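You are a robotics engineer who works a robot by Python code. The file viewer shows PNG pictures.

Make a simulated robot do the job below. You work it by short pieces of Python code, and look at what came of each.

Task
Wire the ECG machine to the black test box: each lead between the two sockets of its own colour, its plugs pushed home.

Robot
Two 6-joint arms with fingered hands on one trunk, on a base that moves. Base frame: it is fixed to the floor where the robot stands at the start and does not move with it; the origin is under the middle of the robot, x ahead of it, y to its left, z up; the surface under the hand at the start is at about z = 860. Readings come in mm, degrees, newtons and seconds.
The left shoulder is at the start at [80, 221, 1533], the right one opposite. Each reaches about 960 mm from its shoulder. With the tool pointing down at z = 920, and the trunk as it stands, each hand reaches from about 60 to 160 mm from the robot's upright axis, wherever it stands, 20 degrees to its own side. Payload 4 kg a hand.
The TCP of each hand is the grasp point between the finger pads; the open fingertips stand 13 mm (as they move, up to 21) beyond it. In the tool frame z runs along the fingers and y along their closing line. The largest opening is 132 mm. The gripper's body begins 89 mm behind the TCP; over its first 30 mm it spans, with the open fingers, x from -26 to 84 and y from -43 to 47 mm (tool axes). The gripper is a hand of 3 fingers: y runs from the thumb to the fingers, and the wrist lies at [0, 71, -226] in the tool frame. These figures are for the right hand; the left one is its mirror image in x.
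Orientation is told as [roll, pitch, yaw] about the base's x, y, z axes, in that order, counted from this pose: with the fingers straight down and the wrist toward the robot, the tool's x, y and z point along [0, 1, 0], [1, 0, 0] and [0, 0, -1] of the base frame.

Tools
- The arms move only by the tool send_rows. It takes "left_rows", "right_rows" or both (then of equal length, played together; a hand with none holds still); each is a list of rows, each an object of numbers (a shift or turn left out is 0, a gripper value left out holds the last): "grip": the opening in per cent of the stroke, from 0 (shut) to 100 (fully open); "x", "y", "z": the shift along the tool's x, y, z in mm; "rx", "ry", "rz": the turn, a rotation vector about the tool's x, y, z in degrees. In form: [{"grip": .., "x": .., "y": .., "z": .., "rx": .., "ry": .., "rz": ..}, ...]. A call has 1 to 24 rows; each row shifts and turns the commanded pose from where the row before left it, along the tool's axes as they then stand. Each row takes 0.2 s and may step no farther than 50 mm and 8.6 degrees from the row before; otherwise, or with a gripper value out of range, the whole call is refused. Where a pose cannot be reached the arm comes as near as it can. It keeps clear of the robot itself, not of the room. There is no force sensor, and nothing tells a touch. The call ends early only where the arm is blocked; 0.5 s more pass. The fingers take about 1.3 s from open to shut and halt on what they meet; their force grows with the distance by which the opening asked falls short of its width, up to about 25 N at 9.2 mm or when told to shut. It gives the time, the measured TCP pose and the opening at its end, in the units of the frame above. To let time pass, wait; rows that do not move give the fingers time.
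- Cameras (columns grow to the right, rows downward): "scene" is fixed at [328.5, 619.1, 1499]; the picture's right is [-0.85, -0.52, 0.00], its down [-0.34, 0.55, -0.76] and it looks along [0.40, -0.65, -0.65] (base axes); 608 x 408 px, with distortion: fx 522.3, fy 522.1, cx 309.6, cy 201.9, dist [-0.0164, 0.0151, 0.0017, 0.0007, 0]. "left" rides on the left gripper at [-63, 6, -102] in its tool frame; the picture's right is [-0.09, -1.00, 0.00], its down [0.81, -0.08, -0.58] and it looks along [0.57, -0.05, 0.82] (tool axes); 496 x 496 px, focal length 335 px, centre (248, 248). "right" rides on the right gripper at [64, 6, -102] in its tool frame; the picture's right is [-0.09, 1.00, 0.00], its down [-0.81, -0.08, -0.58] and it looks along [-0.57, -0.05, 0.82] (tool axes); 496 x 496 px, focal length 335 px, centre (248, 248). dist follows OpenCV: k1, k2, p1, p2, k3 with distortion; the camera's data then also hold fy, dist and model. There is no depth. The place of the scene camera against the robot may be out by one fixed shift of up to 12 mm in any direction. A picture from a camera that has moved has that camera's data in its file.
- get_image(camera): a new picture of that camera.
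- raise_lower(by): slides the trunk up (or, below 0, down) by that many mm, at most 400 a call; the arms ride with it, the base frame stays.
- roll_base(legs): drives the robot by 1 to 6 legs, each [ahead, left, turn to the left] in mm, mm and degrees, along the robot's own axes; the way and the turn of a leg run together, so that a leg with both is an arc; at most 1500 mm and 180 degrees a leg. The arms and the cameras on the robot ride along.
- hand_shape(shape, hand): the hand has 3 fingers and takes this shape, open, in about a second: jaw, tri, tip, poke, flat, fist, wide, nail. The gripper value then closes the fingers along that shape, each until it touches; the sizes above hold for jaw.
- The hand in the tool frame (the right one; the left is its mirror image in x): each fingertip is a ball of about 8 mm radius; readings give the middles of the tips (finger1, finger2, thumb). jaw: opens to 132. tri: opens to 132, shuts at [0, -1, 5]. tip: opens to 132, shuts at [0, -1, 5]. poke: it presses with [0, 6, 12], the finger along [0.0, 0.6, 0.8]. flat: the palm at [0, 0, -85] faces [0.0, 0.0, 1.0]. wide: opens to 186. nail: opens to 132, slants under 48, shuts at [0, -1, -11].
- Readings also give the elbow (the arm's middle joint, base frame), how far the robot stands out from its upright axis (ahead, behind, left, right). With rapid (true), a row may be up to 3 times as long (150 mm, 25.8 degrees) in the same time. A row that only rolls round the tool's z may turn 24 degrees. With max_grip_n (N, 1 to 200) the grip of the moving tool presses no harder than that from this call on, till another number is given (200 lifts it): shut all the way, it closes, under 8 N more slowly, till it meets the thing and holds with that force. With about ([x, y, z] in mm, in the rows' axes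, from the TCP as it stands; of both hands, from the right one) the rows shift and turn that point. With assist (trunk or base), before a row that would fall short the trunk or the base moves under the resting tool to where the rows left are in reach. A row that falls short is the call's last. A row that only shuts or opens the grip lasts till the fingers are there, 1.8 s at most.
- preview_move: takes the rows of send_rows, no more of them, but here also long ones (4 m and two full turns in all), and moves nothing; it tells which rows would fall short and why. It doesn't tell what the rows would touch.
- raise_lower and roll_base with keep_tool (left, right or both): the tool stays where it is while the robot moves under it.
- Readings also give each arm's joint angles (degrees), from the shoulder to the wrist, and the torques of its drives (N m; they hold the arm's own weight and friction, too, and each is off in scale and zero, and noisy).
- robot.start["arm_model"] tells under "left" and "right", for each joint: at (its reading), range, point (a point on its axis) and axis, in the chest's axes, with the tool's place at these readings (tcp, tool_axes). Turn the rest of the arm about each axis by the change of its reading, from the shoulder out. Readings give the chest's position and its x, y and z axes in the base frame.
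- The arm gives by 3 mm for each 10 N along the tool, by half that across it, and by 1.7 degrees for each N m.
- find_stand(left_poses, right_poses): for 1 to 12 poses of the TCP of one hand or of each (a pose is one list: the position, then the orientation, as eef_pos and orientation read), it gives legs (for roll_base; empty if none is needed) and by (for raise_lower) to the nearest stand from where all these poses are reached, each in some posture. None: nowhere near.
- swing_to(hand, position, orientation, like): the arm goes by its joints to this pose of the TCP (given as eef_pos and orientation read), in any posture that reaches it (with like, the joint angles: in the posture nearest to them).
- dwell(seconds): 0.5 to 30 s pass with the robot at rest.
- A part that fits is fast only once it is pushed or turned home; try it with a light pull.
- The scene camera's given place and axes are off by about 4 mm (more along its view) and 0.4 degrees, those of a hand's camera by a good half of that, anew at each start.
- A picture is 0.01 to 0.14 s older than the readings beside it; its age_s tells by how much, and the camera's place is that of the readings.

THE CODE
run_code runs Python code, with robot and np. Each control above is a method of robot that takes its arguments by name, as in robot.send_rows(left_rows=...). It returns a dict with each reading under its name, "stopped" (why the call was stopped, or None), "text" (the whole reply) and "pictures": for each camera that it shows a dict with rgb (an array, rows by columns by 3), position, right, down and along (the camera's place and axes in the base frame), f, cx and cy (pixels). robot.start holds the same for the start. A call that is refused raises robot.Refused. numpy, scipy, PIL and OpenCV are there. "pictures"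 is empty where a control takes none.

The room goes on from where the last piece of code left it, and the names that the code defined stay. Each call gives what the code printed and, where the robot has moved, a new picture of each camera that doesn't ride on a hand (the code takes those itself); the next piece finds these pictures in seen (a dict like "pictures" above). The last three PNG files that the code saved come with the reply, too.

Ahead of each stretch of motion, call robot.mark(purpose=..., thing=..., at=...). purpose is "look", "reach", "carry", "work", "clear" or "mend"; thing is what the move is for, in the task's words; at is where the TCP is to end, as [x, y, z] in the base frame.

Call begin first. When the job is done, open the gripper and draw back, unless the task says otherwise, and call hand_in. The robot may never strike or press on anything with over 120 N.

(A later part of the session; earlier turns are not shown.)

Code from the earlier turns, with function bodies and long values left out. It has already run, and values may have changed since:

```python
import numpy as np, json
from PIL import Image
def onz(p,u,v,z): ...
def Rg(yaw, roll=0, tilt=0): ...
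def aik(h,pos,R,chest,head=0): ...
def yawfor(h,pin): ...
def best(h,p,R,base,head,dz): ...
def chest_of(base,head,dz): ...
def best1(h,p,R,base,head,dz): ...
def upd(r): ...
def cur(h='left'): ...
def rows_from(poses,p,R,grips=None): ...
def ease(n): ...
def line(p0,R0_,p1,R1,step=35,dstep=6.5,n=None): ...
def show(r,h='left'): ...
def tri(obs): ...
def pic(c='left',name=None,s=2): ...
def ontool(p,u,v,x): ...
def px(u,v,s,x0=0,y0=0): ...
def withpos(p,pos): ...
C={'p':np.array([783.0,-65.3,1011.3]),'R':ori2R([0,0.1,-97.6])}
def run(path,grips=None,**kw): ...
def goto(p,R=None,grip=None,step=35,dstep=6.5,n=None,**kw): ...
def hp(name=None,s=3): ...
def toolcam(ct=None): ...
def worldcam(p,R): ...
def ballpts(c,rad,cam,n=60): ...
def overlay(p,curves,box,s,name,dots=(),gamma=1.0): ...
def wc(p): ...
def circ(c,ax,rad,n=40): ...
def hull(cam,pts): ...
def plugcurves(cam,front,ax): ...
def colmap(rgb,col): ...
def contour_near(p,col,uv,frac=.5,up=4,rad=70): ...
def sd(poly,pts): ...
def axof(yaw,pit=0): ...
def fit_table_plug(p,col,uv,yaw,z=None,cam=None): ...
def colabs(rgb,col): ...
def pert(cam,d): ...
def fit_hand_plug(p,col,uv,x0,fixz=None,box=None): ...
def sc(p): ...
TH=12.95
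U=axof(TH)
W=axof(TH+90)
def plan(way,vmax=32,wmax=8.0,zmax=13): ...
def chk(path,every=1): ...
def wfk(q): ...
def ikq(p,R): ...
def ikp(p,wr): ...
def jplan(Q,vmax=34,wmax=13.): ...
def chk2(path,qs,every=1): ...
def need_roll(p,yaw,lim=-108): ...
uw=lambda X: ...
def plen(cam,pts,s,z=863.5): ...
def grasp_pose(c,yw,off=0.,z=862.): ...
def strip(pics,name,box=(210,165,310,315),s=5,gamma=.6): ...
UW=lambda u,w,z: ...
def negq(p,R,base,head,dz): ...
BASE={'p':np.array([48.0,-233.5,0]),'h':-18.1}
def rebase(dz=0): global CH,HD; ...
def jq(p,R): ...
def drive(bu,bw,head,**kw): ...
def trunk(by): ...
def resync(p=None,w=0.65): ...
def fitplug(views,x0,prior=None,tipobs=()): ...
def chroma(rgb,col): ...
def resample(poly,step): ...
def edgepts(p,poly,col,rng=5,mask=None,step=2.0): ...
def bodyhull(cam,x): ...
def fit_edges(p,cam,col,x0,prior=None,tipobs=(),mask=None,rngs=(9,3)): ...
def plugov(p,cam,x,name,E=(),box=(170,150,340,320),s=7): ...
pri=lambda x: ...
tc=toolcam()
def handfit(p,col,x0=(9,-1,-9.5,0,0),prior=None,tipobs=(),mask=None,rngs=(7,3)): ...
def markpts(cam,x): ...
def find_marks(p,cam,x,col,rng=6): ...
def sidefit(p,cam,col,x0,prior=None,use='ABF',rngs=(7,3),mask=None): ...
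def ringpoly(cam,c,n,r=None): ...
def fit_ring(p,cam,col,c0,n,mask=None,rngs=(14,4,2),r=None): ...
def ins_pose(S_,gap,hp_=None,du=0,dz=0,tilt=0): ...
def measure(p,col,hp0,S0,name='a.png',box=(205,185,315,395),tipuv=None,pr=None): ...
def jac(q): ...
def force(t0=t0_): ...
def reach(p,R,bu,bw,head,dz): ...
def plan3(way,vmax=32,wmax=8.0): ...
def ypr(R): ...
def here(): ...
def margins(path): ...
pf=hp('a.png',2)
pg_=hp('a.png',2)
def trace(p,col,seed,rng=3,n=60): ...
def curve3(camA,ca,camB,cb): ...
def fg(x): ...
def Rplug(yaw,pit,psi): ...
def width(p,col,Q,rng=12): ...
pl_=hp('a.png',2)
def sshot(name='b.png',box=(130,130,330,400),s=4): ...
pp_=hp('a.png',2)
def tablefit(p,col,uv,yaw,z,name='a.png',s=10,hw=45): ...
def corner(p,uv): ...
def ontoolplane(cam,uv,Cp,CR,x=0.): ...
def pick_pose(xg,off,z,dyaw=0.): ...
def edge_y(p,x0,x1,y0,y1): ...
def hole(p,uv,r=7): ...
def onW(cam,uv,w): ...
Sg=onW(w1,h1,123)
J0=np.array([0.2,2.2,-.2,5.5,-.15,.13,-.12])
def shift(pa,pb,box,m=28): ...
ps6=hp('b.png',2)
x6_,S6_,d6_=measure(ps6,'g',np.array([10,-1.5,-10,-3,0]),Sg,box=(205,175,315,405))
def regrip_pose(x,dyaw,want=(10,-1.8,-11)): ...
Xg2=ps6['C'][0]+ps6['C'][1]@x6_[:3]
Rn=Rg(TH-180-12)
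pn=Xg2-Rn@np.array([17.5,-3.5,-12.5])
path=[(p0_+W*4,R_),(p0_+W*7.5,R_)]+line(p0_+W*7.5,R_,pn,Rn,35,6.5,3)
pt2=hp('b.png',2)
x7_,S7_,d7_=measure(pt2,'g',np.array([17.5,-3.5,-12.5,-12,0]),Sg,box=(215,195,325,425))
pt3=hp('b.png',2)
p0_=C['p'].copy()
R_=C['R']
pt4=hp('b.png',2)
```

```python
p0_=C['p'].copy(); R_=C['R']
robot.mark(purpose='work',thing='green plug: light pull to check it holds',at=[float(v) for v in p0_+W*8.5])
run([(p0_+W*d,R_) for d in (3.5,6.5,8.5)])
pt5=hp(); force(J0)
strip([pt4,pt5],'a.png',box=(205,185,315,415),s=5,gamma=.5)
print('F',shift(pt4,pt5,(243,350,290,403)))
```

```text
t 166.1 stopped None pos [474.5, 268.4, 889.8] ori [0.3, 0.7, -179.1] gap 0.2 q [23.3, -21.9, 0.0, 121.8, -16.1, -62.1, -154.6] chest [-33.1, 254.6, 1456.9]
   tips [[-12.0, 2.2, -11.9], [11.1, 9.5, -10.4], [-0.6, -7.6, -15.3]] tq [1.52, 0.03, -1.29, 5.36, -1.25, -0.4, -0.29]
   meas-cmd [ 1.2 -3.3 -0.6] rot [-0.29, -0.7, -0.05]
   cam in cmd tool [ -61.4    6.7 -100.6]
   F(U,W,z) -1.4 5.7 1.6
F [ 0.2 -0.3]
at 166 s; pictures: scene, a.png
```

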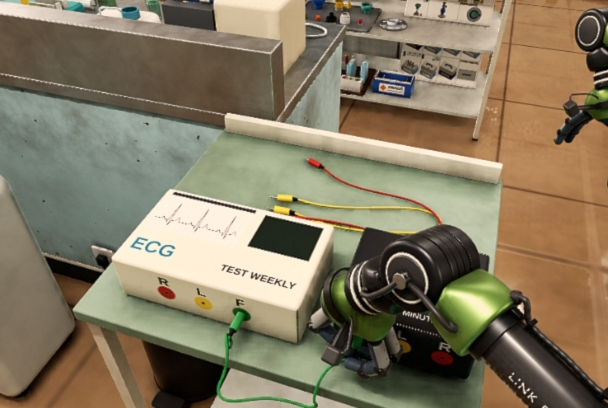

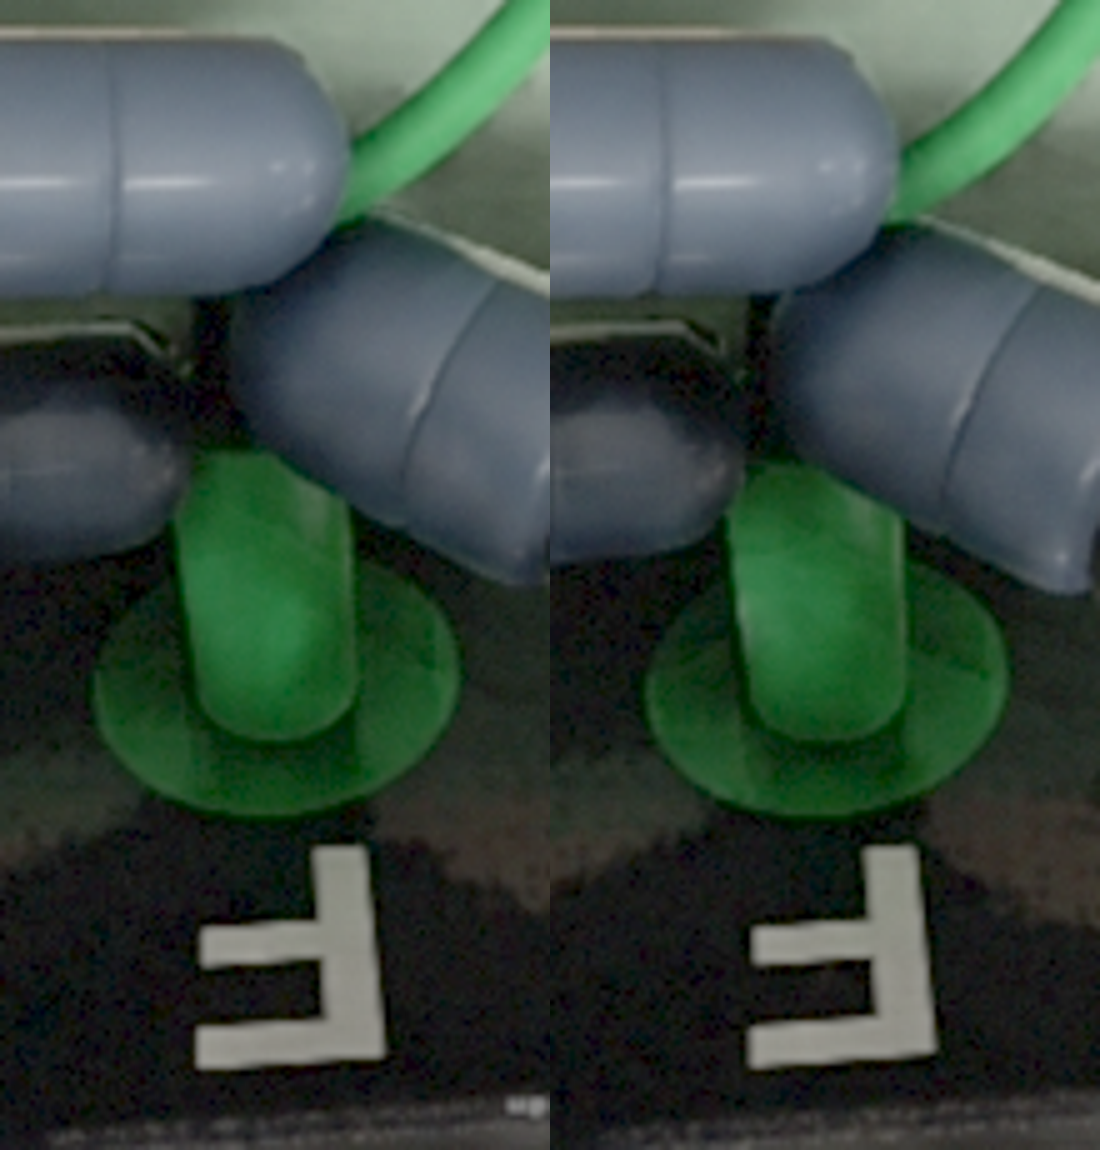

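```python
xr2=tablefit(pg_,'r',(269,114),76,867.5,None)
xy2=tablefit(pg_,'y',(101,77),20,867.5,None); xy1=tablefit(pg_,'y',(86,123),20,867.5,None)
xr1=tablefit(pf,'r',(225,447),-10,867.5,None); xr1b=tablefit(pp_,'r',(139,450),-10,867.5,None)
print('rail base',[uw(onz(wc(p),x/2,y/2,861.5)) for p,x,y in [(pf,300,913),(pf,700,931),(pp_,250,920),(pp_,500,942),(pl_,200,822),(pl_,470,893),(pg_,250,657),(pg_,345,712)]])
print('rail top',[round(onW(wc(p),(x/2,y/2),-323)[2],1) for p,x,y in [(pf,300,960),(pl_,200,897),(pl_,470,950),(pg_,200,703),(pg_,335,770)]])
PK=dict(r1=(UW(711.5,-269.8,856),-128),r2=(UW(840,-115,856),-105),r2n=(UW(750,-50,880),-180),y1=(xy1[:3]-[0,0,11.5],-72),y1b=(xy1[:3]-[0,0,11.5],-90),y2=(xy2[:3]-[0,0,11.5],-90),
        tR=(UW(409,180,890),-172),tR2=(UW(409,160,890),-179),tL=(UW(465,180,890),-172),tL2=(UW(465,160,890),-179),eL=(UW(746,195,890),-172),eL2=(UW(746,180,890),-179),eR=(UW(806,195,890),-172),eR2=(UW(806,180,890),-179))
print(list(PK))
for bu,bw,head,dz in [(23,263,-45.4,-75),(45,263,-45.4,-75),(45,263,-45.4,-150),(45,200,-45.4,-75),(45,200,-45.4,-150),(45,150,-45.4,-75),(45,100,-45.4,-75),(45,50,-45.4,-75),(45,0,-45.4,-75),(45,263,-60,-100),(45,200,-60,-100),(45,150,-60,-100),(45,320,-60,-100),(45,320,-45,-100)]:
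    print((bu,bw,head,dz),[round(reach(p,Rg(y),bu,bw,head,dz)[1]) for p,y in PK.values()])
```

```text
plug (822.0, -57.5) [813.9 128.2 867.5  79.3   0. ] 0.39 49
plug (725.5, -116.4) [733.1  49.1 867.5  15.5  -0.1] 0.1 68
plug (732.2, -149.8) [747.1  18.1 867.5  23.2  -0. ] 0.11 62
plug (710.8, -265.2) [752.2 -99.2 867.5  -8.8  -0. ] 0.21 31
plug (707.0, -261.8) [747.7 -96.7 867.5  -9.3  -0.1] 0.28 32
rail base [(606.6, -322.5), (906.2, -320.5), (700.2, -314.7), (872.2, -275.5), (755.8, -324.8), (932.1, -328.3), (868.1, -324.2), (934.4, -327.5)]
rail top [np.float64(891.1), np.float64(900.0), np.float64(896.3), np.float64(900.7), np.float64(901.4)]
['r1', 'r2', 'r2n', 'y1', 'y1b', 'y2', 'tR', 'tR2', 'tL', 'tL2', 'eL', 'eL2', 'eR', 'eR2']
(23, 263, -45.4, -75) [-99, -99, 24, -99, -99, -99, 16, 17, 20, 20, 3, -4, 1, -6]
(45, 263, -45.4, -75) [-99, -99, 25, -99, -99, -99, 16, 16, 18, 19, 3, -3, 2, -6]
(45, 263, -45.4, -150) [-99, -99, 20, -99, -99, -99, 3, 4, 6, 7, 2, -4, 0, -6]
(45, 200, -45.4, -75) [-99, -99, 18, -99, -99, 4, 13, 13, 15, 16, -6, -99, -7, -99]
(45, 200, -45.4, -150) [-99, -99, 14, -99, 10, 5, 0, 0, 3, 3, -6, -99, -7, -99]
(45, 150, -45.4, -75) [-99, -99, 11, -99, 11, 14, 0, 3, -7, -99, -99, -99, -99, -99]
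(45, 100, -45.4, -75) [16, -99, 5, 8, 14, 12, -99, -99, -99, -99, -99, -99, -99, -99]
(45, 50, -45.4, -75) [32, 16, -2, 5, 13, 12, -99, -99, -99, -99, -99, -99, -99, -99]
(45, 0, -45.4, -75) [31, 28, -99, 5, 13, 14, -99, -99, -99, -99, -99, -99, -99, -99]
(45, 263, -60, -100) [-99, -99, 17, -99, -99, 13, 8, 9, 11, 11, -6, -99, -7, -99]
(45, 200, -60, -100) [3, -99, 10, 6, 11, 9, -99, -7, -99, -99, -99, -99, -99, -99]
(45, 150, -60, -100) [29, 16, 3, 2, 9, 8, -99, -99, -99, -99, -99, -99, -99, -99]
(45, 320, -60, -100) [-99, -99, 23, -99, -99, -99, 11, 12, 14, 14, 3, -4, 1, -6]
(45, 320, -45, -100) [-99, -99, 30, -99, -99, -99, 16, 17, 19, 20, 11, 4, 9, 2]
at 166 s; pictures: none, as the robot has not moved
```

```python
p0_,R_=C['p'].copy(),C['R']; h0=here()
robot.mark(purpose='clear',thing='green plug at the test box',at=[float(v) for v in p0_+[0,0,70]])
a=p0_-W*2
way=[(a,h0[1],0,0),(a+[0,0,35],-177,0,0),(a+[0,0,80]+U*5,-172,0,0),(UW(590,70,990),-152,0,0),(UW(689,-57,985),-128,0,0)]
path=plan3(way); print(len(path),margins(path))
run([(a,R_),(a,R_),(a,R_)]+path[:3],[24]*6)
pu0=hp('a.png',2)
robot.mark(purpose='reach',thing='first plug of the red lead',at=[float(v) for v in UW(711,-270,856)])
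```

```text
13 [18.0, 18.0, 16.0, 16.0, 20.0, 23.0, 20.0, 18.0, 17.0, 16.0, 15.0, 15.0, 15.0]
t 167.8 stopped None pos [478.6, 270.1, 958.3] ori [0.4, 0.4, -174.1] gap 32.3 q [22.6, -19.0, 0.0, 131.2, -18.0, -75.9, -152.9] chest [-32.3, 257.3, 1457.1]
   tips [[-11.6, 23.3, -11.2], [11.2, 24.3, -11.4], [-0.5, -25.1, -12.1]] tq [-0.65, 3.26, -0.31, 5.11, -0.29, -0.01, -0.05]
   meas-cmd [ 2.5 -0.4 -0.3] rot [-0.36, -0.44, -0.03]
   cam in cmd tool [ -64.8    5.3 -100.7]
at 168 s; pictures: scene, a.png
```

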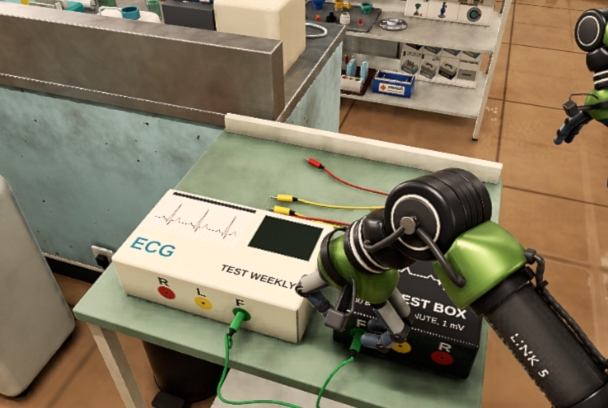

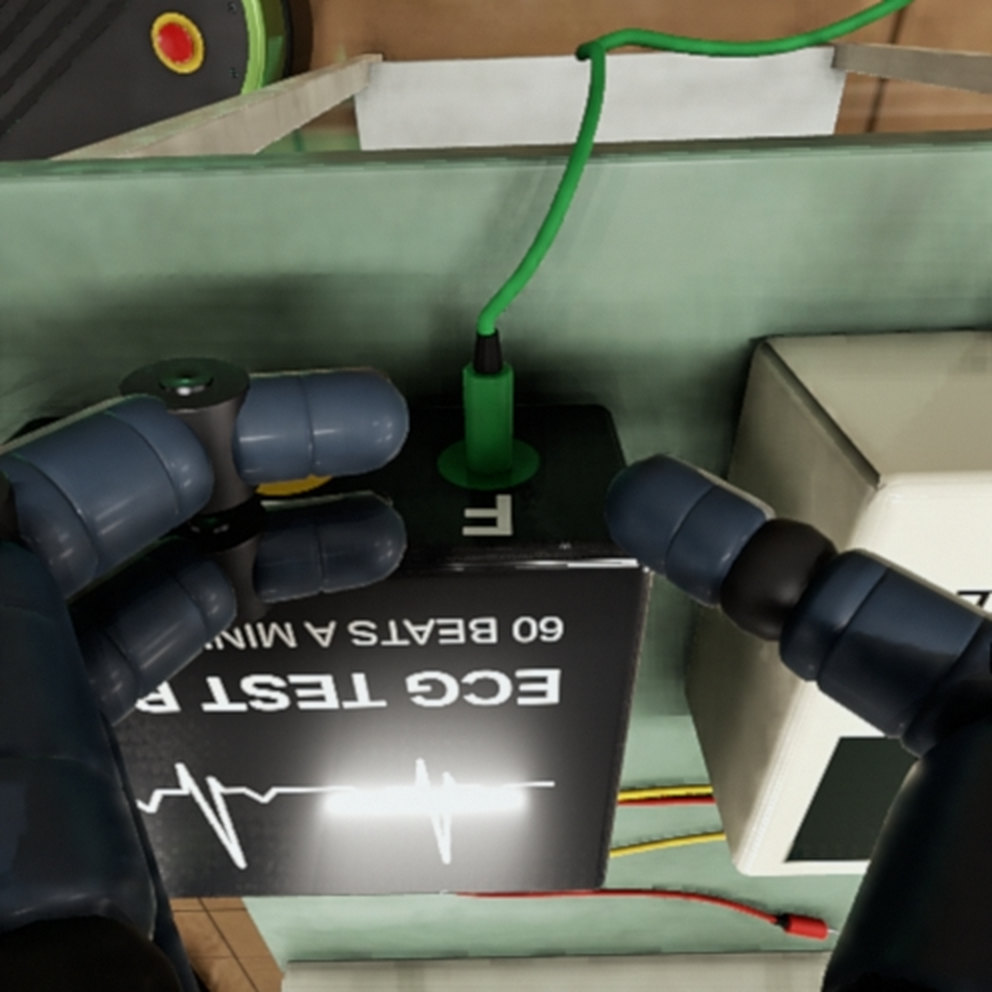

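```python
run(path[3:],[22]*len(path[3:]))
r=drive(42,60,BASE['h'])
pu1=hp('a.png',2); print(uw(C['p']),BASE,uw(BASE['p']))
```

```text
t 170.2 stopped None pos [684.6, 97.7, 987.9] ori [0.3, -0.1, -128.1] gap 28.7 q [10.7, 29.5, 0.0, 77.7, -40.6, -100.3, -103.6] chest [-31.2, 256.1, 1457.4]
   tips [[-12.1, 21.8, -11.1], [11.9, 21.6, -10.9], [-0.8, -23.1, -12.0]] tq [0.67, 22.45, -0.68, 5.1, -0.25, -0.15, -0.16]
   meas-cmd [ 0.4 -1.2  2.9] rot [-0.26, -0.17, -0.1]
t 172.9 stopped None pos [752.3, -101.4, 986.4] ori [0.4, 0.0, -128.3] gap 28.7 q [10.7, 29.5, 0.0, 77.8, -40.5, -100.3, -103.7] chest [38.4, 58.2, 1457.5]
   tips [[-12.1, 21.8, -11.1], [11.9, 21.6, -10.9], [-0.8, -23.1, -12.0]] tq [-0.33, 23.72, -0.38, 4.42, -0.31, 0.02, 0.06]
   base [33.9, 64.1, -45.0] (47.4, 54.9)
rebase [[ 4.6 -1.7  0. ]
 [-2.4 -0.3  0.7]
 [-1.1  1.   0.9]
 [-1.1  1.   0.9]] -0.008903705702800227
   cam in cmd tool [ -64.8    5.7 -102.9]
(711.8, -266.7) {'p': array([29.3, 65.8,  0. ]), 'h': np.float64(-45.47302444189911)} (43.3, 57.5)
at 173 s; pictures: scene, a.png
```

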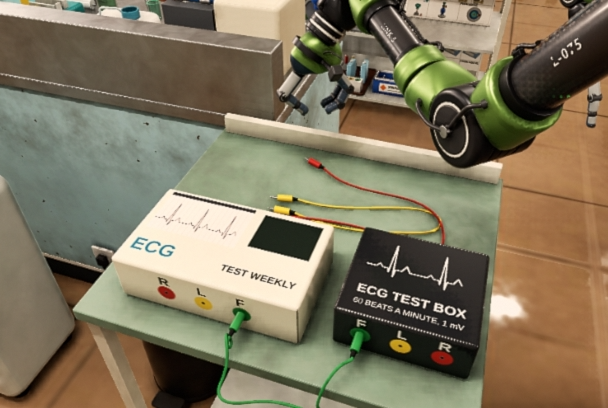

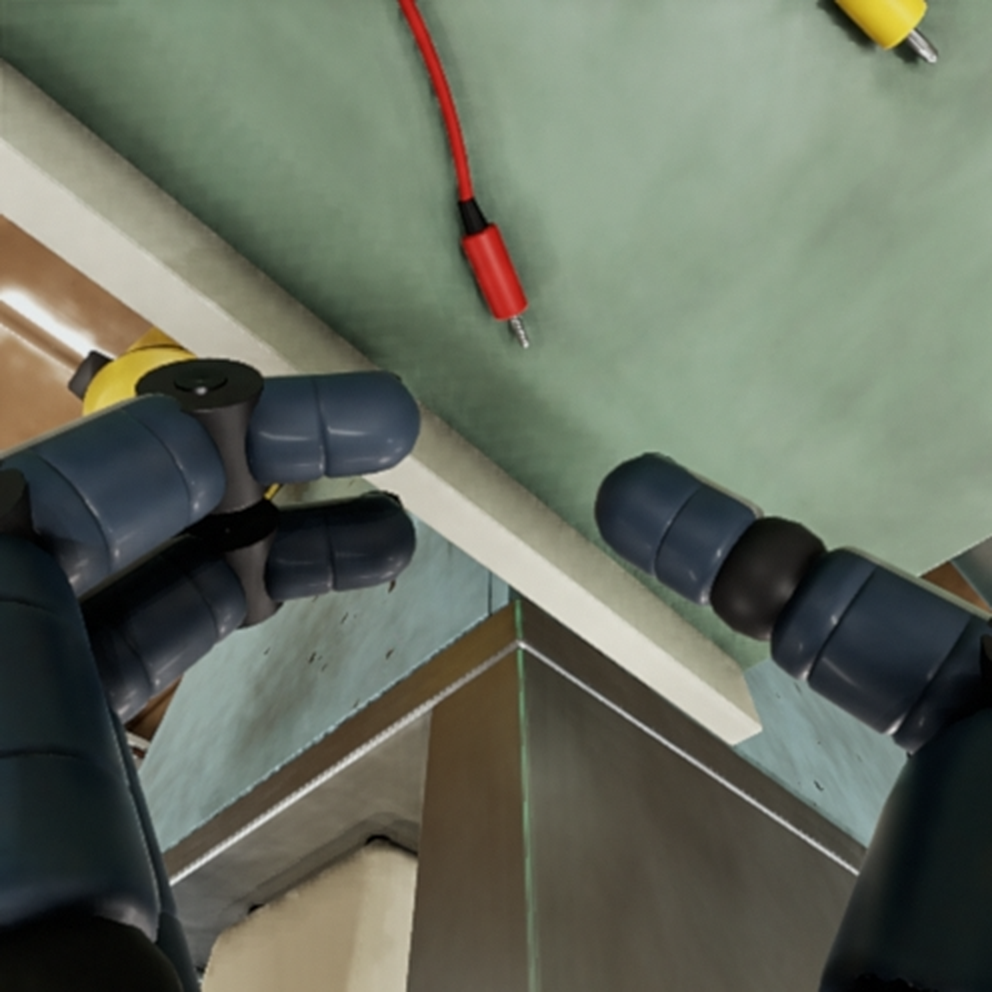

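```python
wu=wc(pu1)
xr1=tablefit(pu1,'r',(247,136),-10,867.5,'b.png')
rb=[onz(wu,x/2,y/2,861.5) for x,y in [(5,62),(200,222),(350,345),(560,513),(740,660)]]; print([uw(x) for x in rb])
wr_=np.mean([x@W for x in rb[1:4]]); print('rail W',wr_,'top',[round(onW(wu,(x/2,y/2),wr_)[2],1) for x,y in [(5,142),(150,257),(290,365),(560,577),(755,722)]])
def handcaps(gap):
    """capsules (a,b,r) of the nail shape in the tool frame; gap = opening in mm"""
    o=(gap-8)/2
    caps=[]
    for x in (-12,12):
        t=np.array([x,12+o,-10.7]); j=np.array([x,30.5+o,-19.5]); k=np.array([x,47+o*.9,-49]); b=np.array([x,22,-95])
        caps+=[(t,j,8.5),(j,k,10.5),(k,b,12),(j-[2,0,0],j+[2,0,0],9),(k-[2,0,0],k+[2,0,0],12.5)]
    t=np.array([0,-13.5-o,-12]); j=np.array([0,-31-o,-25]); k=np.array([0,-53-o*.9,-47.5]); b=np.array([0,-24,-95])
    return caps+[(t,j,9.5),(j,k,11),(k,b,12.5),(k-[2,0,0],k+[2,0,0],13)]
def boxdist(X,box):
    q=np.c_[X@U,X@W,X[:,2]]; lo=np.array(box[0]); hi=np.array(box[1]); d=np.maximum(lo-q,q-hi)
    return np.where((d>0).any(1),np.linalg.norm(np.maximum(d,0),axis=1),d.max(1))
def clear(p,R,gap,box):
    t=np.linspace(0,1,12)[:,None]
    return min((boxdist(p+(a*(1-t)+b*t)@R.T,box)-r).min() for a,b,r in handcaps(gap))
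RAIL=((340,wr_-20,800),(955,wr_,898)); ECGB=((602,-31,800),(891,141.4,944.3)); TB=((367,-47,800),(557,122,939))
for dy in (0,-10,-20,-30,-40):
    gap=19+abs(np.tan(np.radians(dy)))*20
    p,R=pick_pose(xr1,6,858.3,dy); print(dy,round(gap),'open',round(clear(p,R,gap,RAIL),1),'shut',round(clear(p,R,8,RAIL),1),jq(p,R)[1])
Image.fromarray(pu1['rgb']).crop((0,0,260,260)).resize((1040,1040),Image.BICUBIC).save('a.png')
```

```text
plug (712.3, -269.6) [ 754.6 -103.1  867.5  -10.    -0. ] 0.13 61
[(574.6, -325.2), (636.0, -325.1), (695.2, -325.0), (803.0, -323.2), (933.8, -322.4)]
rail W -324.4426459910765 top [np.float64(899.8), np.float64(901.0), np.float64(900.8), np.float64(902.7), np.float64(898.9)]
0 19 open -3.0 shut -0.5 18.59047693162428
-10 23 open -2.1 shut 1.3 22.672472474548925
-20 26 open -0.1 shut 4.5 27.119461643735875
-30 31 open 3.8 shut 9.1 32.157667666092195
-40 36 open 9.7 shut 15.0 37.563640767695034
at 173 s; pictures: b.png, a.png
```

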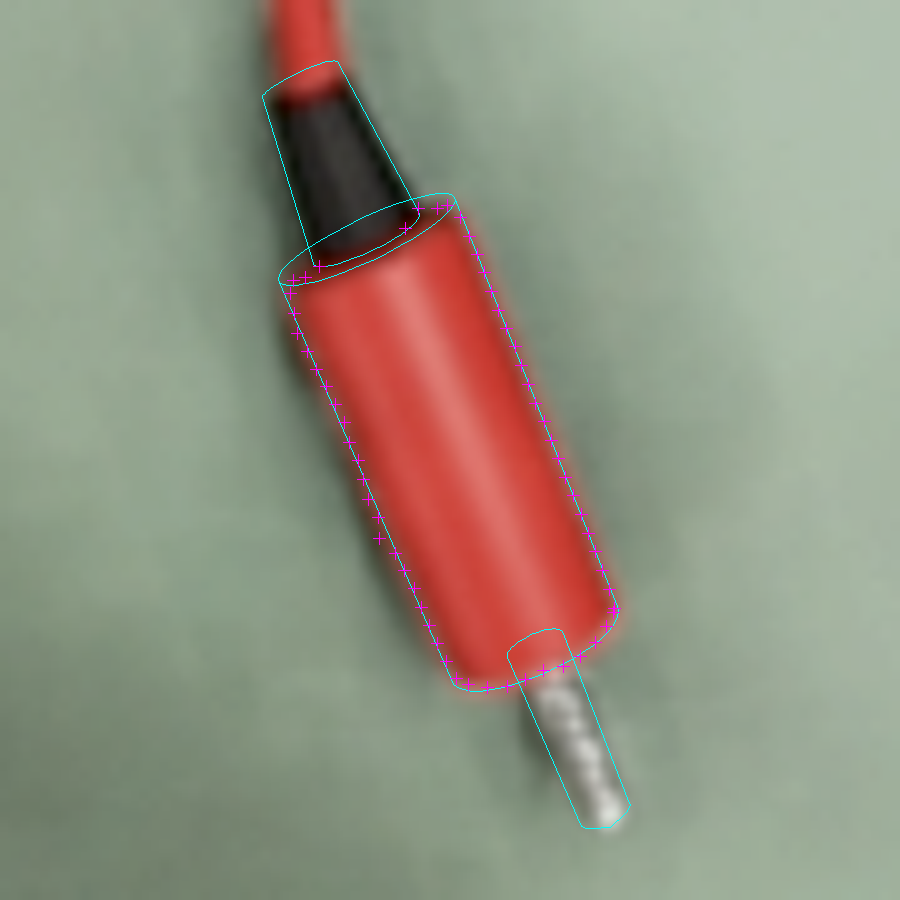

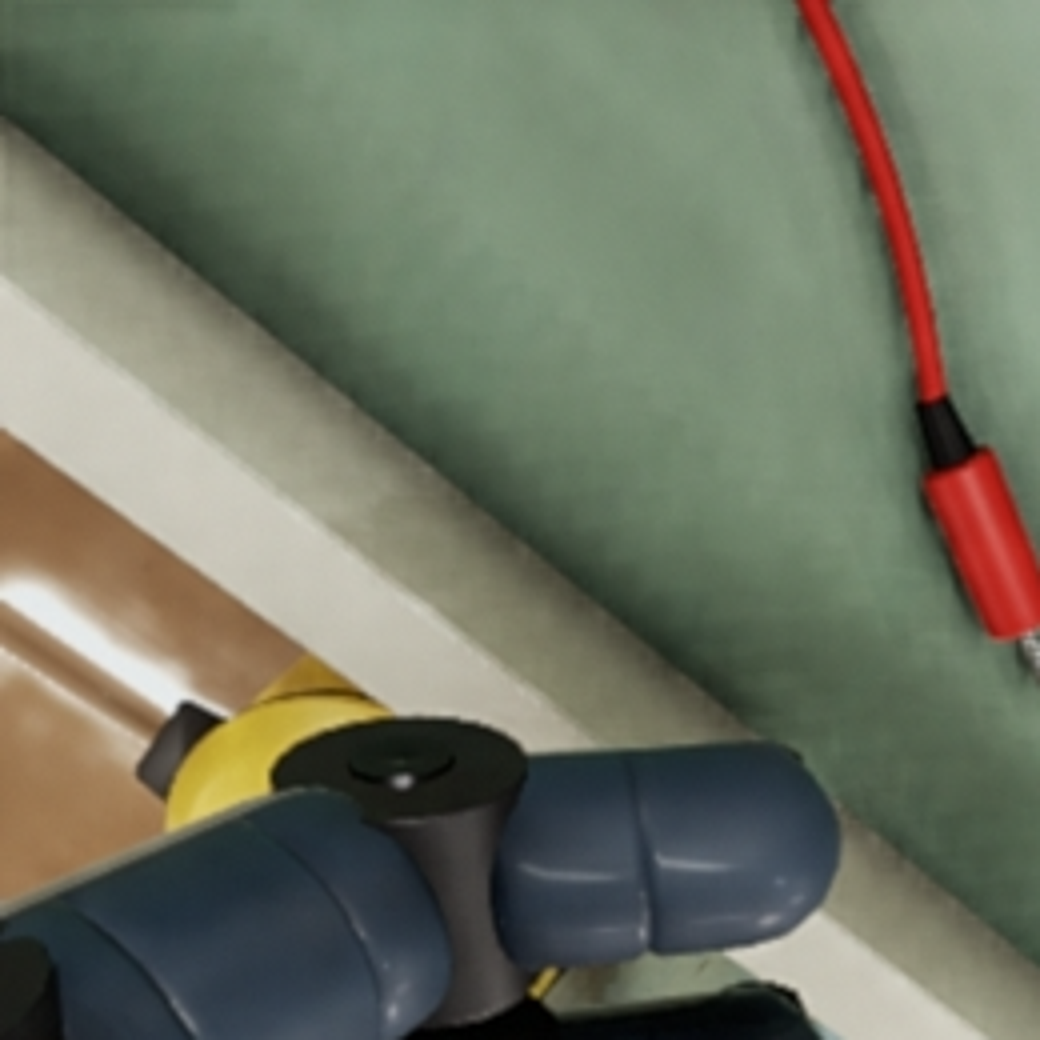

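```python
RAIL=((340,wr_-20,800),(955,wr_,901))
def plugclear(p,R,gap,x):
    ax=axof(x[3]); t=np.linspace(0,1,12)[:,None]; out=[]
    S_=np.arange(-45,28.1,1.); r_=np.where(S_<-24,2,np.where(S_<-14,3.4,np.where(S_<=14,6,2))); P_=x[:3]+S_[:,None]*ax
    for a,b,r in handcaps(gap):
        X=p+(a*(1-t)+b*t)@R.T; out.append((np.linalg.norm(X[:,None]-P_,axis=2)-r_-r).min())
    return round(min(out[:5]),1),round(min(out[5:10]),1),round(min(out[10:]),1)
def pose_at(x,off,lat,dy,z):
    R=Rg(x[3]-90+dy); p=x[:3]-R@np.array([off,lat,0]); p[2]=z; return p,R
for dy,off,lat,gap in [(-30,6,-3,26),(-30,4,-2,26),(-25,5,-1,25),(-35,4,-3,27),(-20,6,1,23),(-15,6,3,22),(-10,6,6,21),(-5,6,9,21),(0,6,11,21)]:
    p,R=pose_at(xr1,off,lat,dy,859.5); print(dy,off,lat,gap,'rail',round(clear(p,R,gap,RAIL),1),'plug(rear f,front f,thumb)',plugclear(p,R,gap,xr1))
```

```text
-30 6 -3 26 rail 2.9 plug(rear f,front f,thumb) (np.float64(0.7), np.float64(9.4), np.float64(4.8))
-30 4 -2 26 rail 2.0 plug(rear f,front f,thumb) (np.float64(0.4), np.float64(9.6), np.float64(4.7))
-25 5 -1 25 rail 0.7 plug(rear f,front f,thumb) (np.float64(0.7), np.float64(8.1), np.float64(6.0))
-35 4 -3 27 rail 4.5 plug(rear f,front f,thumb) (np.float64(-0.2), np.float64(10.3), np.float64(3.6))
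-20 6 1 23 rail 0.6 plug(rear f,front f,thumb) (np.float64(-0.3), np.float64(5.1), np.float64(7.6))
-15 6 3 22 rail 0.2 plug(rear f,front f,thumb) (np.float64(-1.1), np.float64(2.7), np.float64(9.1))
-10 6 6 21 rail 1.0 plug(rear f,front f,thumb) (np.float64(-3.2), np.float64(-0.9), np.float64(11.5))
-5 6 9 21 rail 1.9 plug(rear f,front f,thumb) (np.float64(-4.9), np.float64(-4.1), np.float64(14.2))
0 6 11 21 rail 2.7 plug(rear f,front f,thumb) (np.float64(-5.6), np.float64(-6.5), np.float64(15.8))
at 173 s; pictures: none, as the robot has not moved
```

```python
pL_,RL_=pose_at(xr1,5,-4.3,-35,860); pF_,RF_=pose_at(xr1,7,12.5,-3,859.6)
yL,yF=ypr(RL_)[0],ypr(RF_)[0]
desc=plan3([here(),(pL_+[0,0,45],yL,0,0),(pL_,yL,0,0)],vmax=30)
rake=[]; gaps=[]
for s_ in (.15,.4,.65,.88,1):
    lat=-4.3+16.8*s_**.8; p,R=pose_at(xr1,5+2*s_,lat,-35+32*s_,860-.4*s_); rake.append((p,R)); gaps.append(28-8*s_)
print([round(clear(p,R,28,RAIL),1) for p,R in desc],[round(clear(p,R,g,RAIL),1) for (p,R),g in zip(rake,gaps)],margins(desc+rake))
assert min(clear(p,R,g,RAIL) for (p,R),g in zip(rake,gaps))>2.5
run(desc+rake,[21]*len(desc)+[g/1.32 for g in gaps])
pu2=hp('a.png',2)
```

```text
[np.float64(81.8), np.float64(61.5), np.float64(37.6), np.float64(17.6), np.float64(11.0), np.float64(4.7)] [np.float64(3.8), np.float64(2.9), np.float64(3.0), np.float64(4.2), np.float64(5.1)] [17.0, 21.0, 26.0, 30.0, 33.0, 34.0, 32.0, 28.0, 24.0, 21.0, 19.0]
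t 176.2 stopped None pos [752.5, -91.7, 861.0] ori [0.5, -0.2, -103.4] gap 19.9 q [11.8, 34.4, 0.0, 48.6, -37.4, -96.5, -69.6] chest [37.1, 58.7, 1456.7]
   tips [[-11.9, 18.1, -11.1], [12.1, 17.8, -11.2], [0.1, -19.3, -11.8]] tq [0.02, 22.16, -0.19, 3.94, -0.32, -0.38, -0.06]
   meas-cmd [ 1.9 -2.3  1.4] rot [-0.31, -0.44, -0.39]
   cam in cmd tool [ -63.1    6.8 -103.4]
at 176 s; pictures: scene, a.png
```

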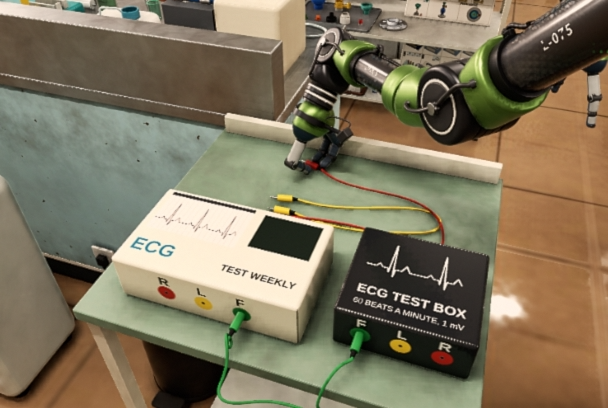

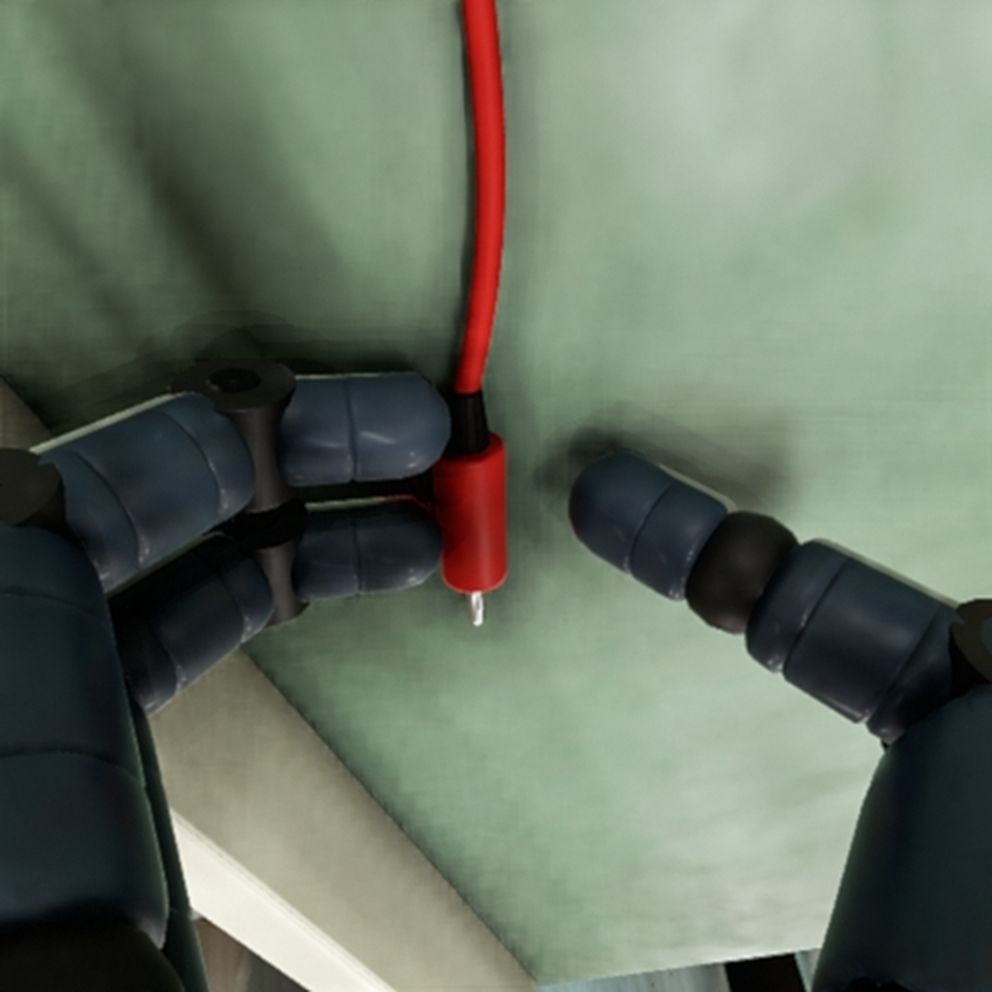

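```python
def inhand(p,col,x0,name='b.png',zs=3):
    x0=np.array(x0,float)
    x,res,E,mk=sidefit(p,tc,col,x0,use='AF',prior=lambda x:np.array([(x[2]-x0[2])/zs,(x[4]-x0[4])/3]),rngs=(5,3,2)); print('in hand',x,res)
    if name: plugov(p,tc,x,name,E,box=(195,165,315,335))
    return x
xh=inhand(pu2,'r',[7,5,-6,-6,0],None,.5)
gp=C['p']+C['R']@np.array([np.clip(xh[0]-7,-2,2)*.7,1.5,0]); gp[2]=855.8; gR=C['R']; print(gp-C['p'],clear(gp+[0,0,3],gR,19,RAIL))
run([(gp,gR),(gp,gR)],[15,0],max_grip_n=5)
pu3=hp('a.png',2)
HP=inhand(pu3,'r',[6.5,-1.5,-7.5,-4,0])
```

```text
in hand [ 7.3  4.9 -5.9 -6.2  0. ] [ 0. -0.]
[-0.1 -1.5 -3.8] 3.8385112494400566
t 177.4 stopped None pos [751.4, -92.4, 857.3] ori [0.5, -0.2, -103.4] gap 6.0 q [11.7, 34.7, 0.0, 47.6, -37.4, -96.0, -69.2] chest [36.8, 58.8, 1456.7]
   tips [[-11.7, 10.6, -11.1], [12.3, 11.4, -11.2], [0.5, -11.2, -12.4]] tq [0.29, 22.3, -0.55, 3.29, -0.15, -0.17, -0.03]
   meas-cmd [ 1.  -1.5  1.5] rot [-0.31, -0.44, -0.39]
   cam in cmd tool [ -64.9    5.9 -102.9]
in hand [ 9.4 -1.3 -6.2 -6.3 -2.2] [ 0. -0.]
at 177 s; pictures: scene, a.png, b.png
```

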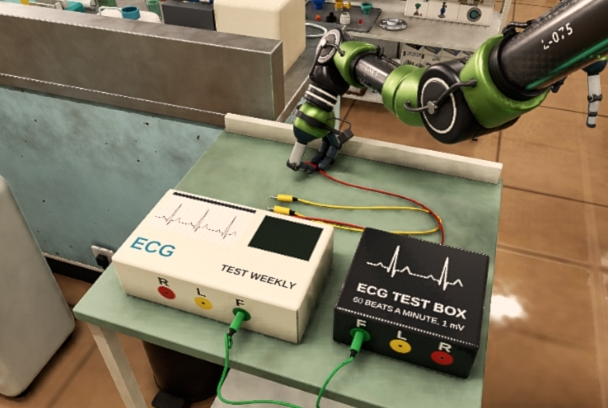

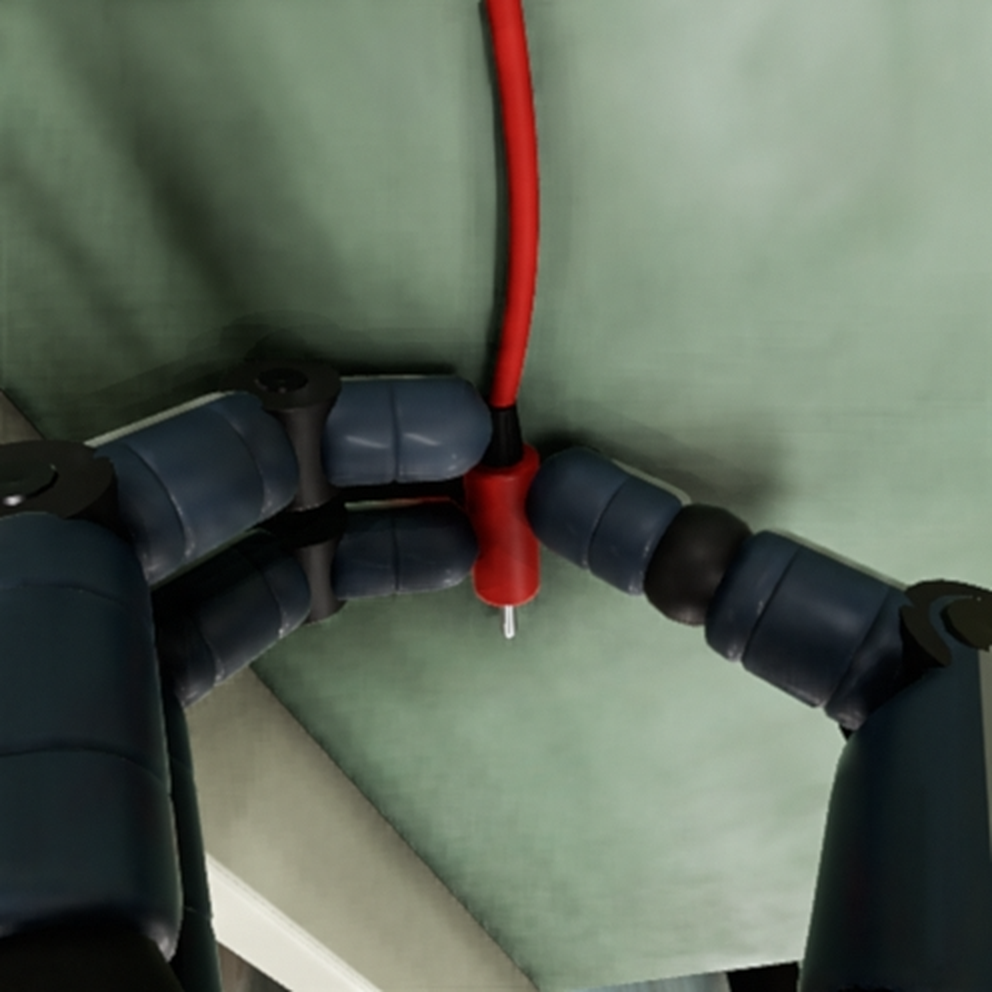

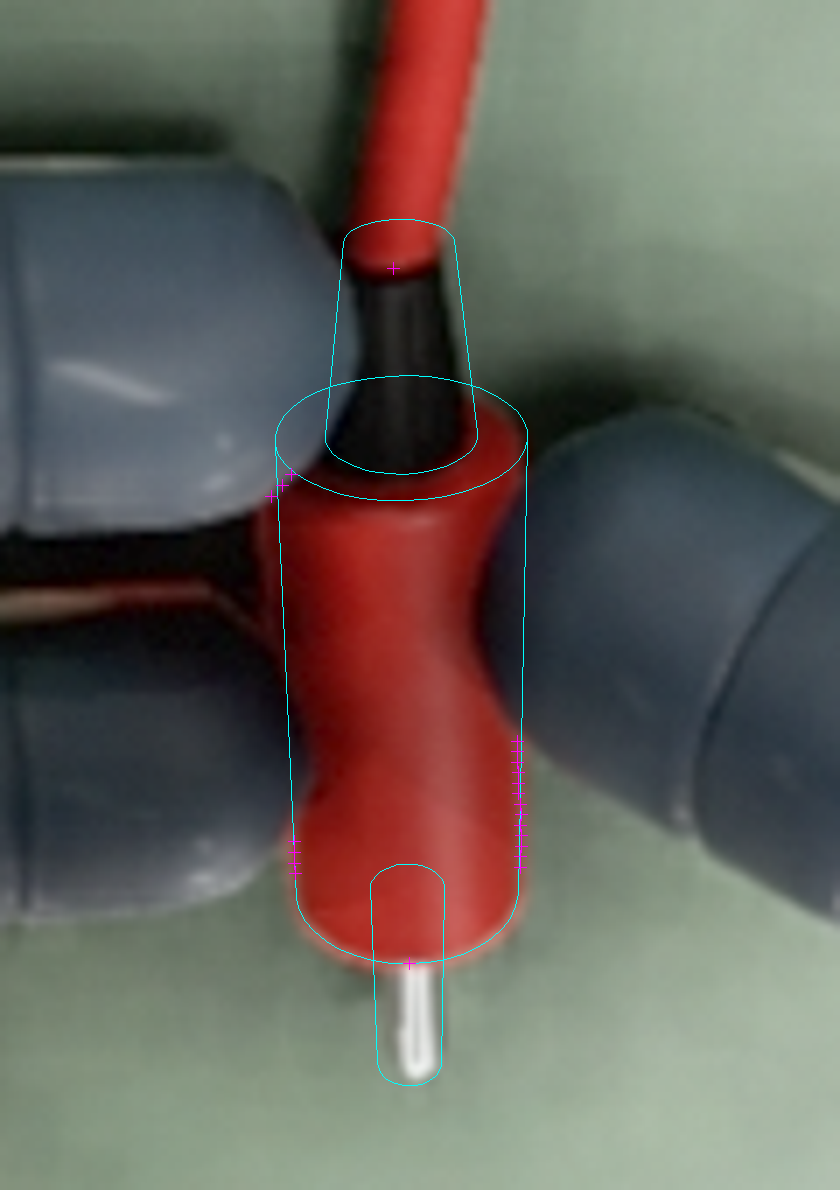

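```python
g1_=C['p']+C['R']@np.array([1.0,0,0]); g1_[2]=851.3; gR=C['R']
run([(C['p'].copy(),gR),(g1_+[0,0,2],gR),(g1_,gR)],[13,13,13])
run([(g1_,gR)],[0],max_grip_n=5)
pu4=hp('a.png',2)
HP=inhand(pu4,'r',[7.5,-1.5,-7.5,-5,0])
```

```text
t 179.0 stopped None pos [751.7, -93.2, 858.2] ori [0.5, 0.1, -103.2] gap 19.0 q [11.6, 35.4, 0.0, 45.9, -37.5, -95.5, -68.5] chest [36.5, 58.3, 1457.3]
   tips [[-11.7, 16.7, -11.2], [12.3, 16.9, -11.3], [-0.3, -17.6, -12.9]] tq [0.08, 20.38, 0.11, 2.91, 0.22, 0.47, 0.07]
   meas-cmd [ 0.3 -2.1  6.9] rot [-0.02, -0.51, -0.19]
t 180.0 stopped None pos [752.0, -93.1, 857.5] ori [0.7, 0.1, -103.4] gap 9.4 q [11.7, 35.5, 0.0, 45.8, -37.5, -95.3, -68.5] chest [37.8, 59.3, 1456.2]
   tips [[-12.4, 11.0, -11.2], [12.4, 10.7, -10.8], [-0.5, -13.0, -13.5]] tq [-2.02, 17.86, -1.0, 3.57, 0.77, 0.07, 0.05]
   meas-cmd [ 0.6 -2.   6.2] rot [-0.06, -0.7, -0.39]
   cam in cmd tool [ -62.9    6.6 -106.8]
in hand [ 7.8 -2.3 -8.  -6.3 -1.6] [ 0. -0.]
at 180 s; pictures: scene, a.png, b.png
```

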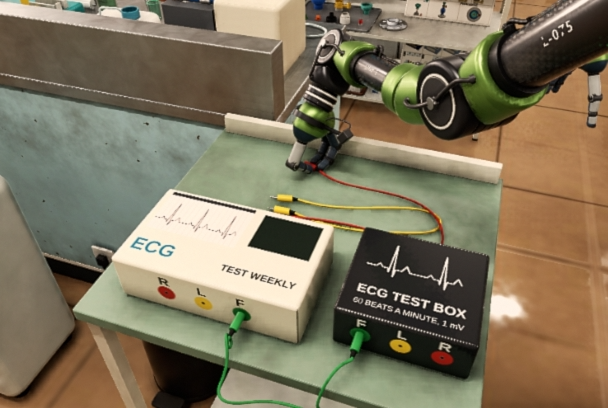

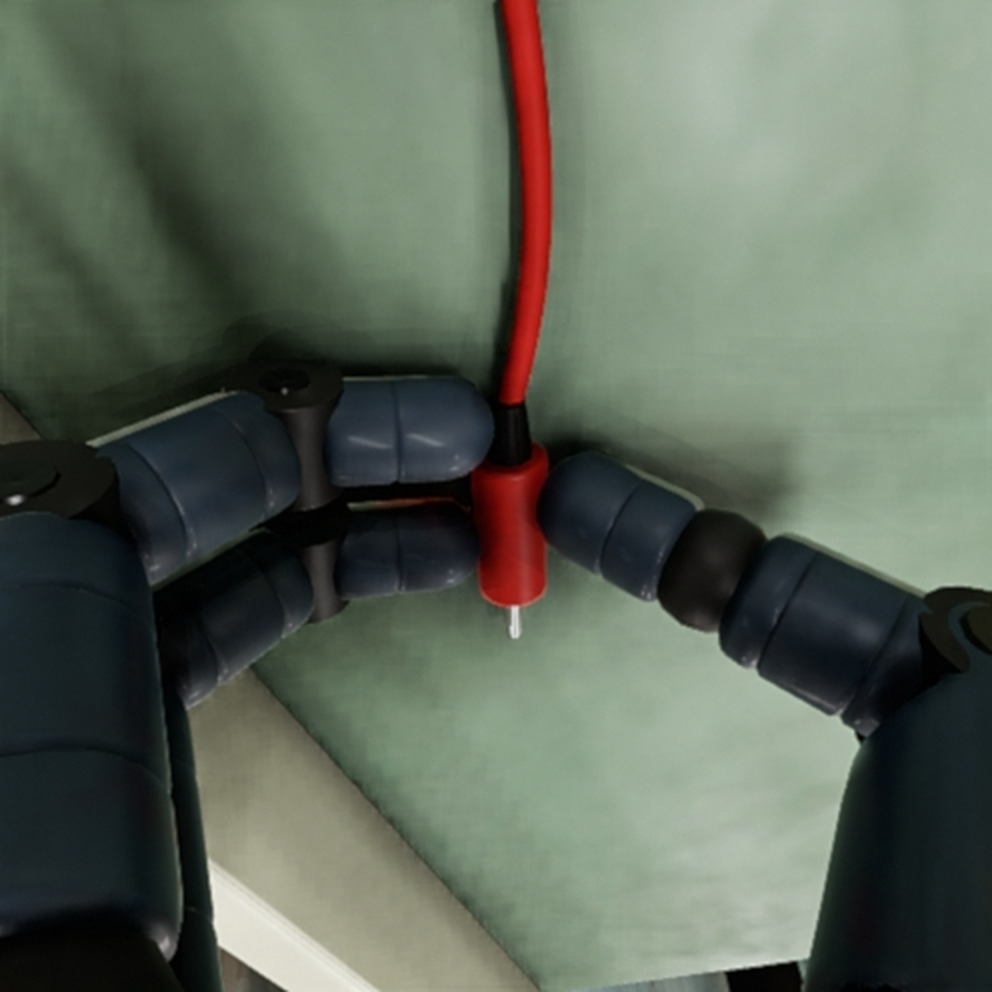

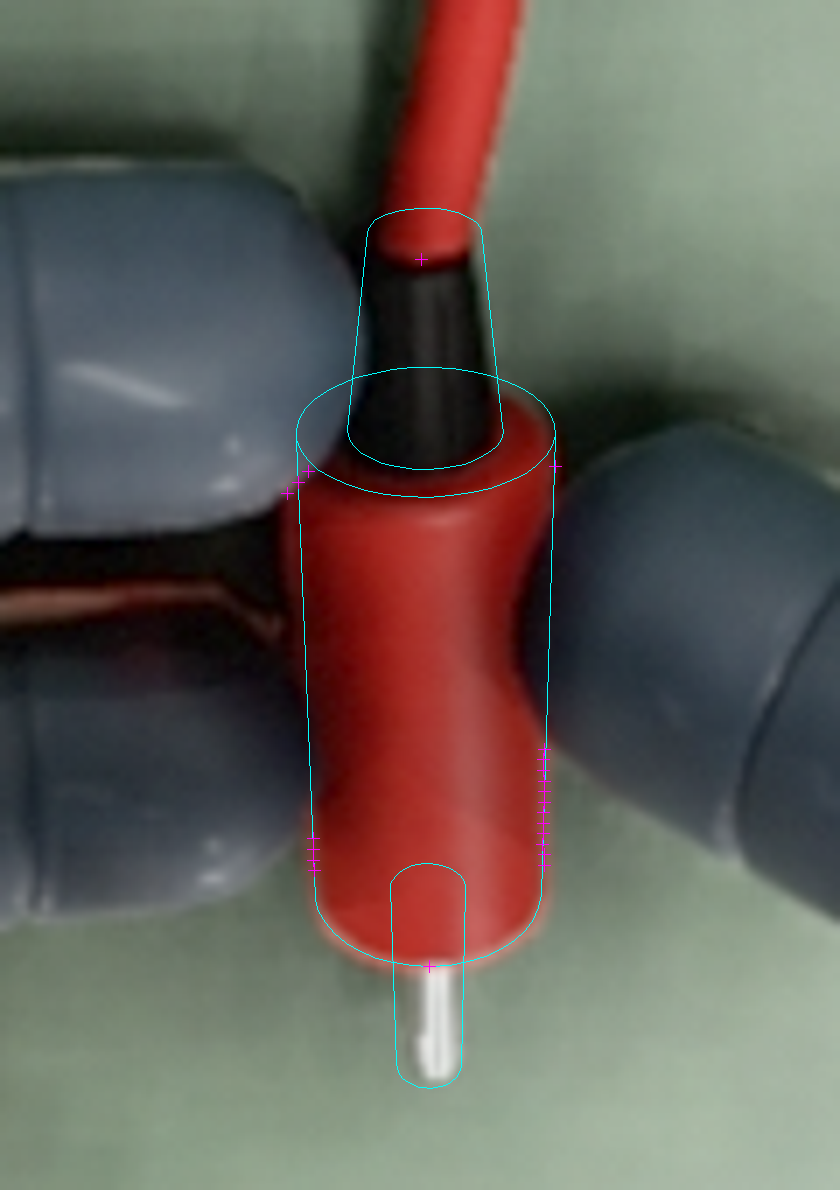

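```python
h0=here(); Sr=UW(409,122.5,901)
pin_,Rin=ins_pose(Sr,16,HP,tilt=-1); yin=ypr(Rin)[0]; print(uw(pin_),pin_[2],yin)
robot.mark(purpose='carry',thing='first red plug to the test box red socket',at=[float(v) for v in pin_])
z0=h0[0]
way=[(z0+[0,0,24]+W*2,h0[1],0,0),(UW(690,-245,925),-108,0,0),(UW(640,-195,980),-125,0,0),(UW(555,-110,1005),-150,0,0),(UW(475,-15,1005),-170,0,0)]
path=[(z0+[0,0,8],C['R']),(z0+[0,0,16]+W*.7,C['R']),(z0+[0,0,24]+W*2,C['R'])]+plan3(way,vmax=34,wmax=8); print(len(path),margins(path))
run(path)
pu5=hp('a.png',2); x_=inhand(pu5,'r',HP); su5=sshot('c.png',(250,90,520,360),4)
```

```text
(407.6, 174.6) 892.8564287221802 -173.3286330683181
17 [20.0, 18.0, 17.0, 15.0, 11.0, 8.0, 7.0, 7.0, 8.0, 10.0, 11.0, 14.0, 16.0, 11.0, 6.0, 2.0, 1.0]
t 184.2 stopped None pos [482.2, 79.0, 1003.4] ori [0.4, 0.3, -167.1] gap 6.6 q [15.0, -26.2, 0.0, 143.8, -26.0, -85.9, -142.4] chest [35.8, 59.5, 1456.8]
   tips [[-11.9, 10.7, -11.0], [12.4, 10.7, -10.8], [-0.2, -13.3, -11.4]] tq [0.68, 0.39, -0.44, 4.92, -0.14, 0.17, -0.13]
   meas-cmd [ 15.9 -12.8  -1.6] rot [-0.33, -0.37, 2.9]
t: 184.2
left_eef_pos: [482.2, 79.0, 1003.4]
left_orientation: [0.4, 0.3, -167.1]
left_finger_gap: 6.6
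left_shape: nail
left_fingertips: [[-11.9, 10.7, -11.0], [12.4, 10.7, -10.8], [-0.2, -13.3, -11.4]]
left_joint angles: [15.0, -26.2, 0.0, 143.8, -26.0, -85.9, -142.4]
left_joint torques: [0.68, 0.39, -0.44, 4.92, -0.14, 0.17, -0.13]
left_elbow: [133.4, 225.9, 1103.7]
left hand out of reach, approached as far as the arm can: row 16 (row 16: the arm would meet the robot's body; short by 9.0 mm and 1.0 degrees)
right_eef_pos: [360.3, -535.9, 910.5]
right_orientation: [0.0, 0.1, -45.1]
right_finger_gap: 131.7
right_shape: jaw
right_fingertips: [[11.8, 74.0, 5.2], [-12.9, 74.2, 5.3], [0.4, -75.1, 4.5]]
right_joint angles: [-2.7, 52.8, 0.0, 22.7, 1.9, -115.5, 2.9]
right_joint torques: [0.44, 22.15, 1.47, 6.29, 0.2, -0.37, -0.08]
right_elbow: [176.7, -367.8, 1260.6]
left joints allow a turn about the tool's z of: [0.0, -40.0]
trunk travel left (down, up): [-710.0, 130.0]
robot x, y, heading: [33.8, 64.2, -45.0]
stands out: [781.0, 290.0, 396.0, 296.0]
chest position: [35.8, 59.5, 1456.8]
chest axes: [[0.7055, -0.7087, -0.002], [0.7087, 0.7055, -0.0001], [0.0014, -0.0014, 1.0]]
   cam in cmd tool [-47.1  -3.  -99.2]
in hand [ 7.1 -1.7 -8.2 -6.8  0.4] [-0.  0.]
at 184 s; pictures: scene, a.png, b.png, c.png
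```

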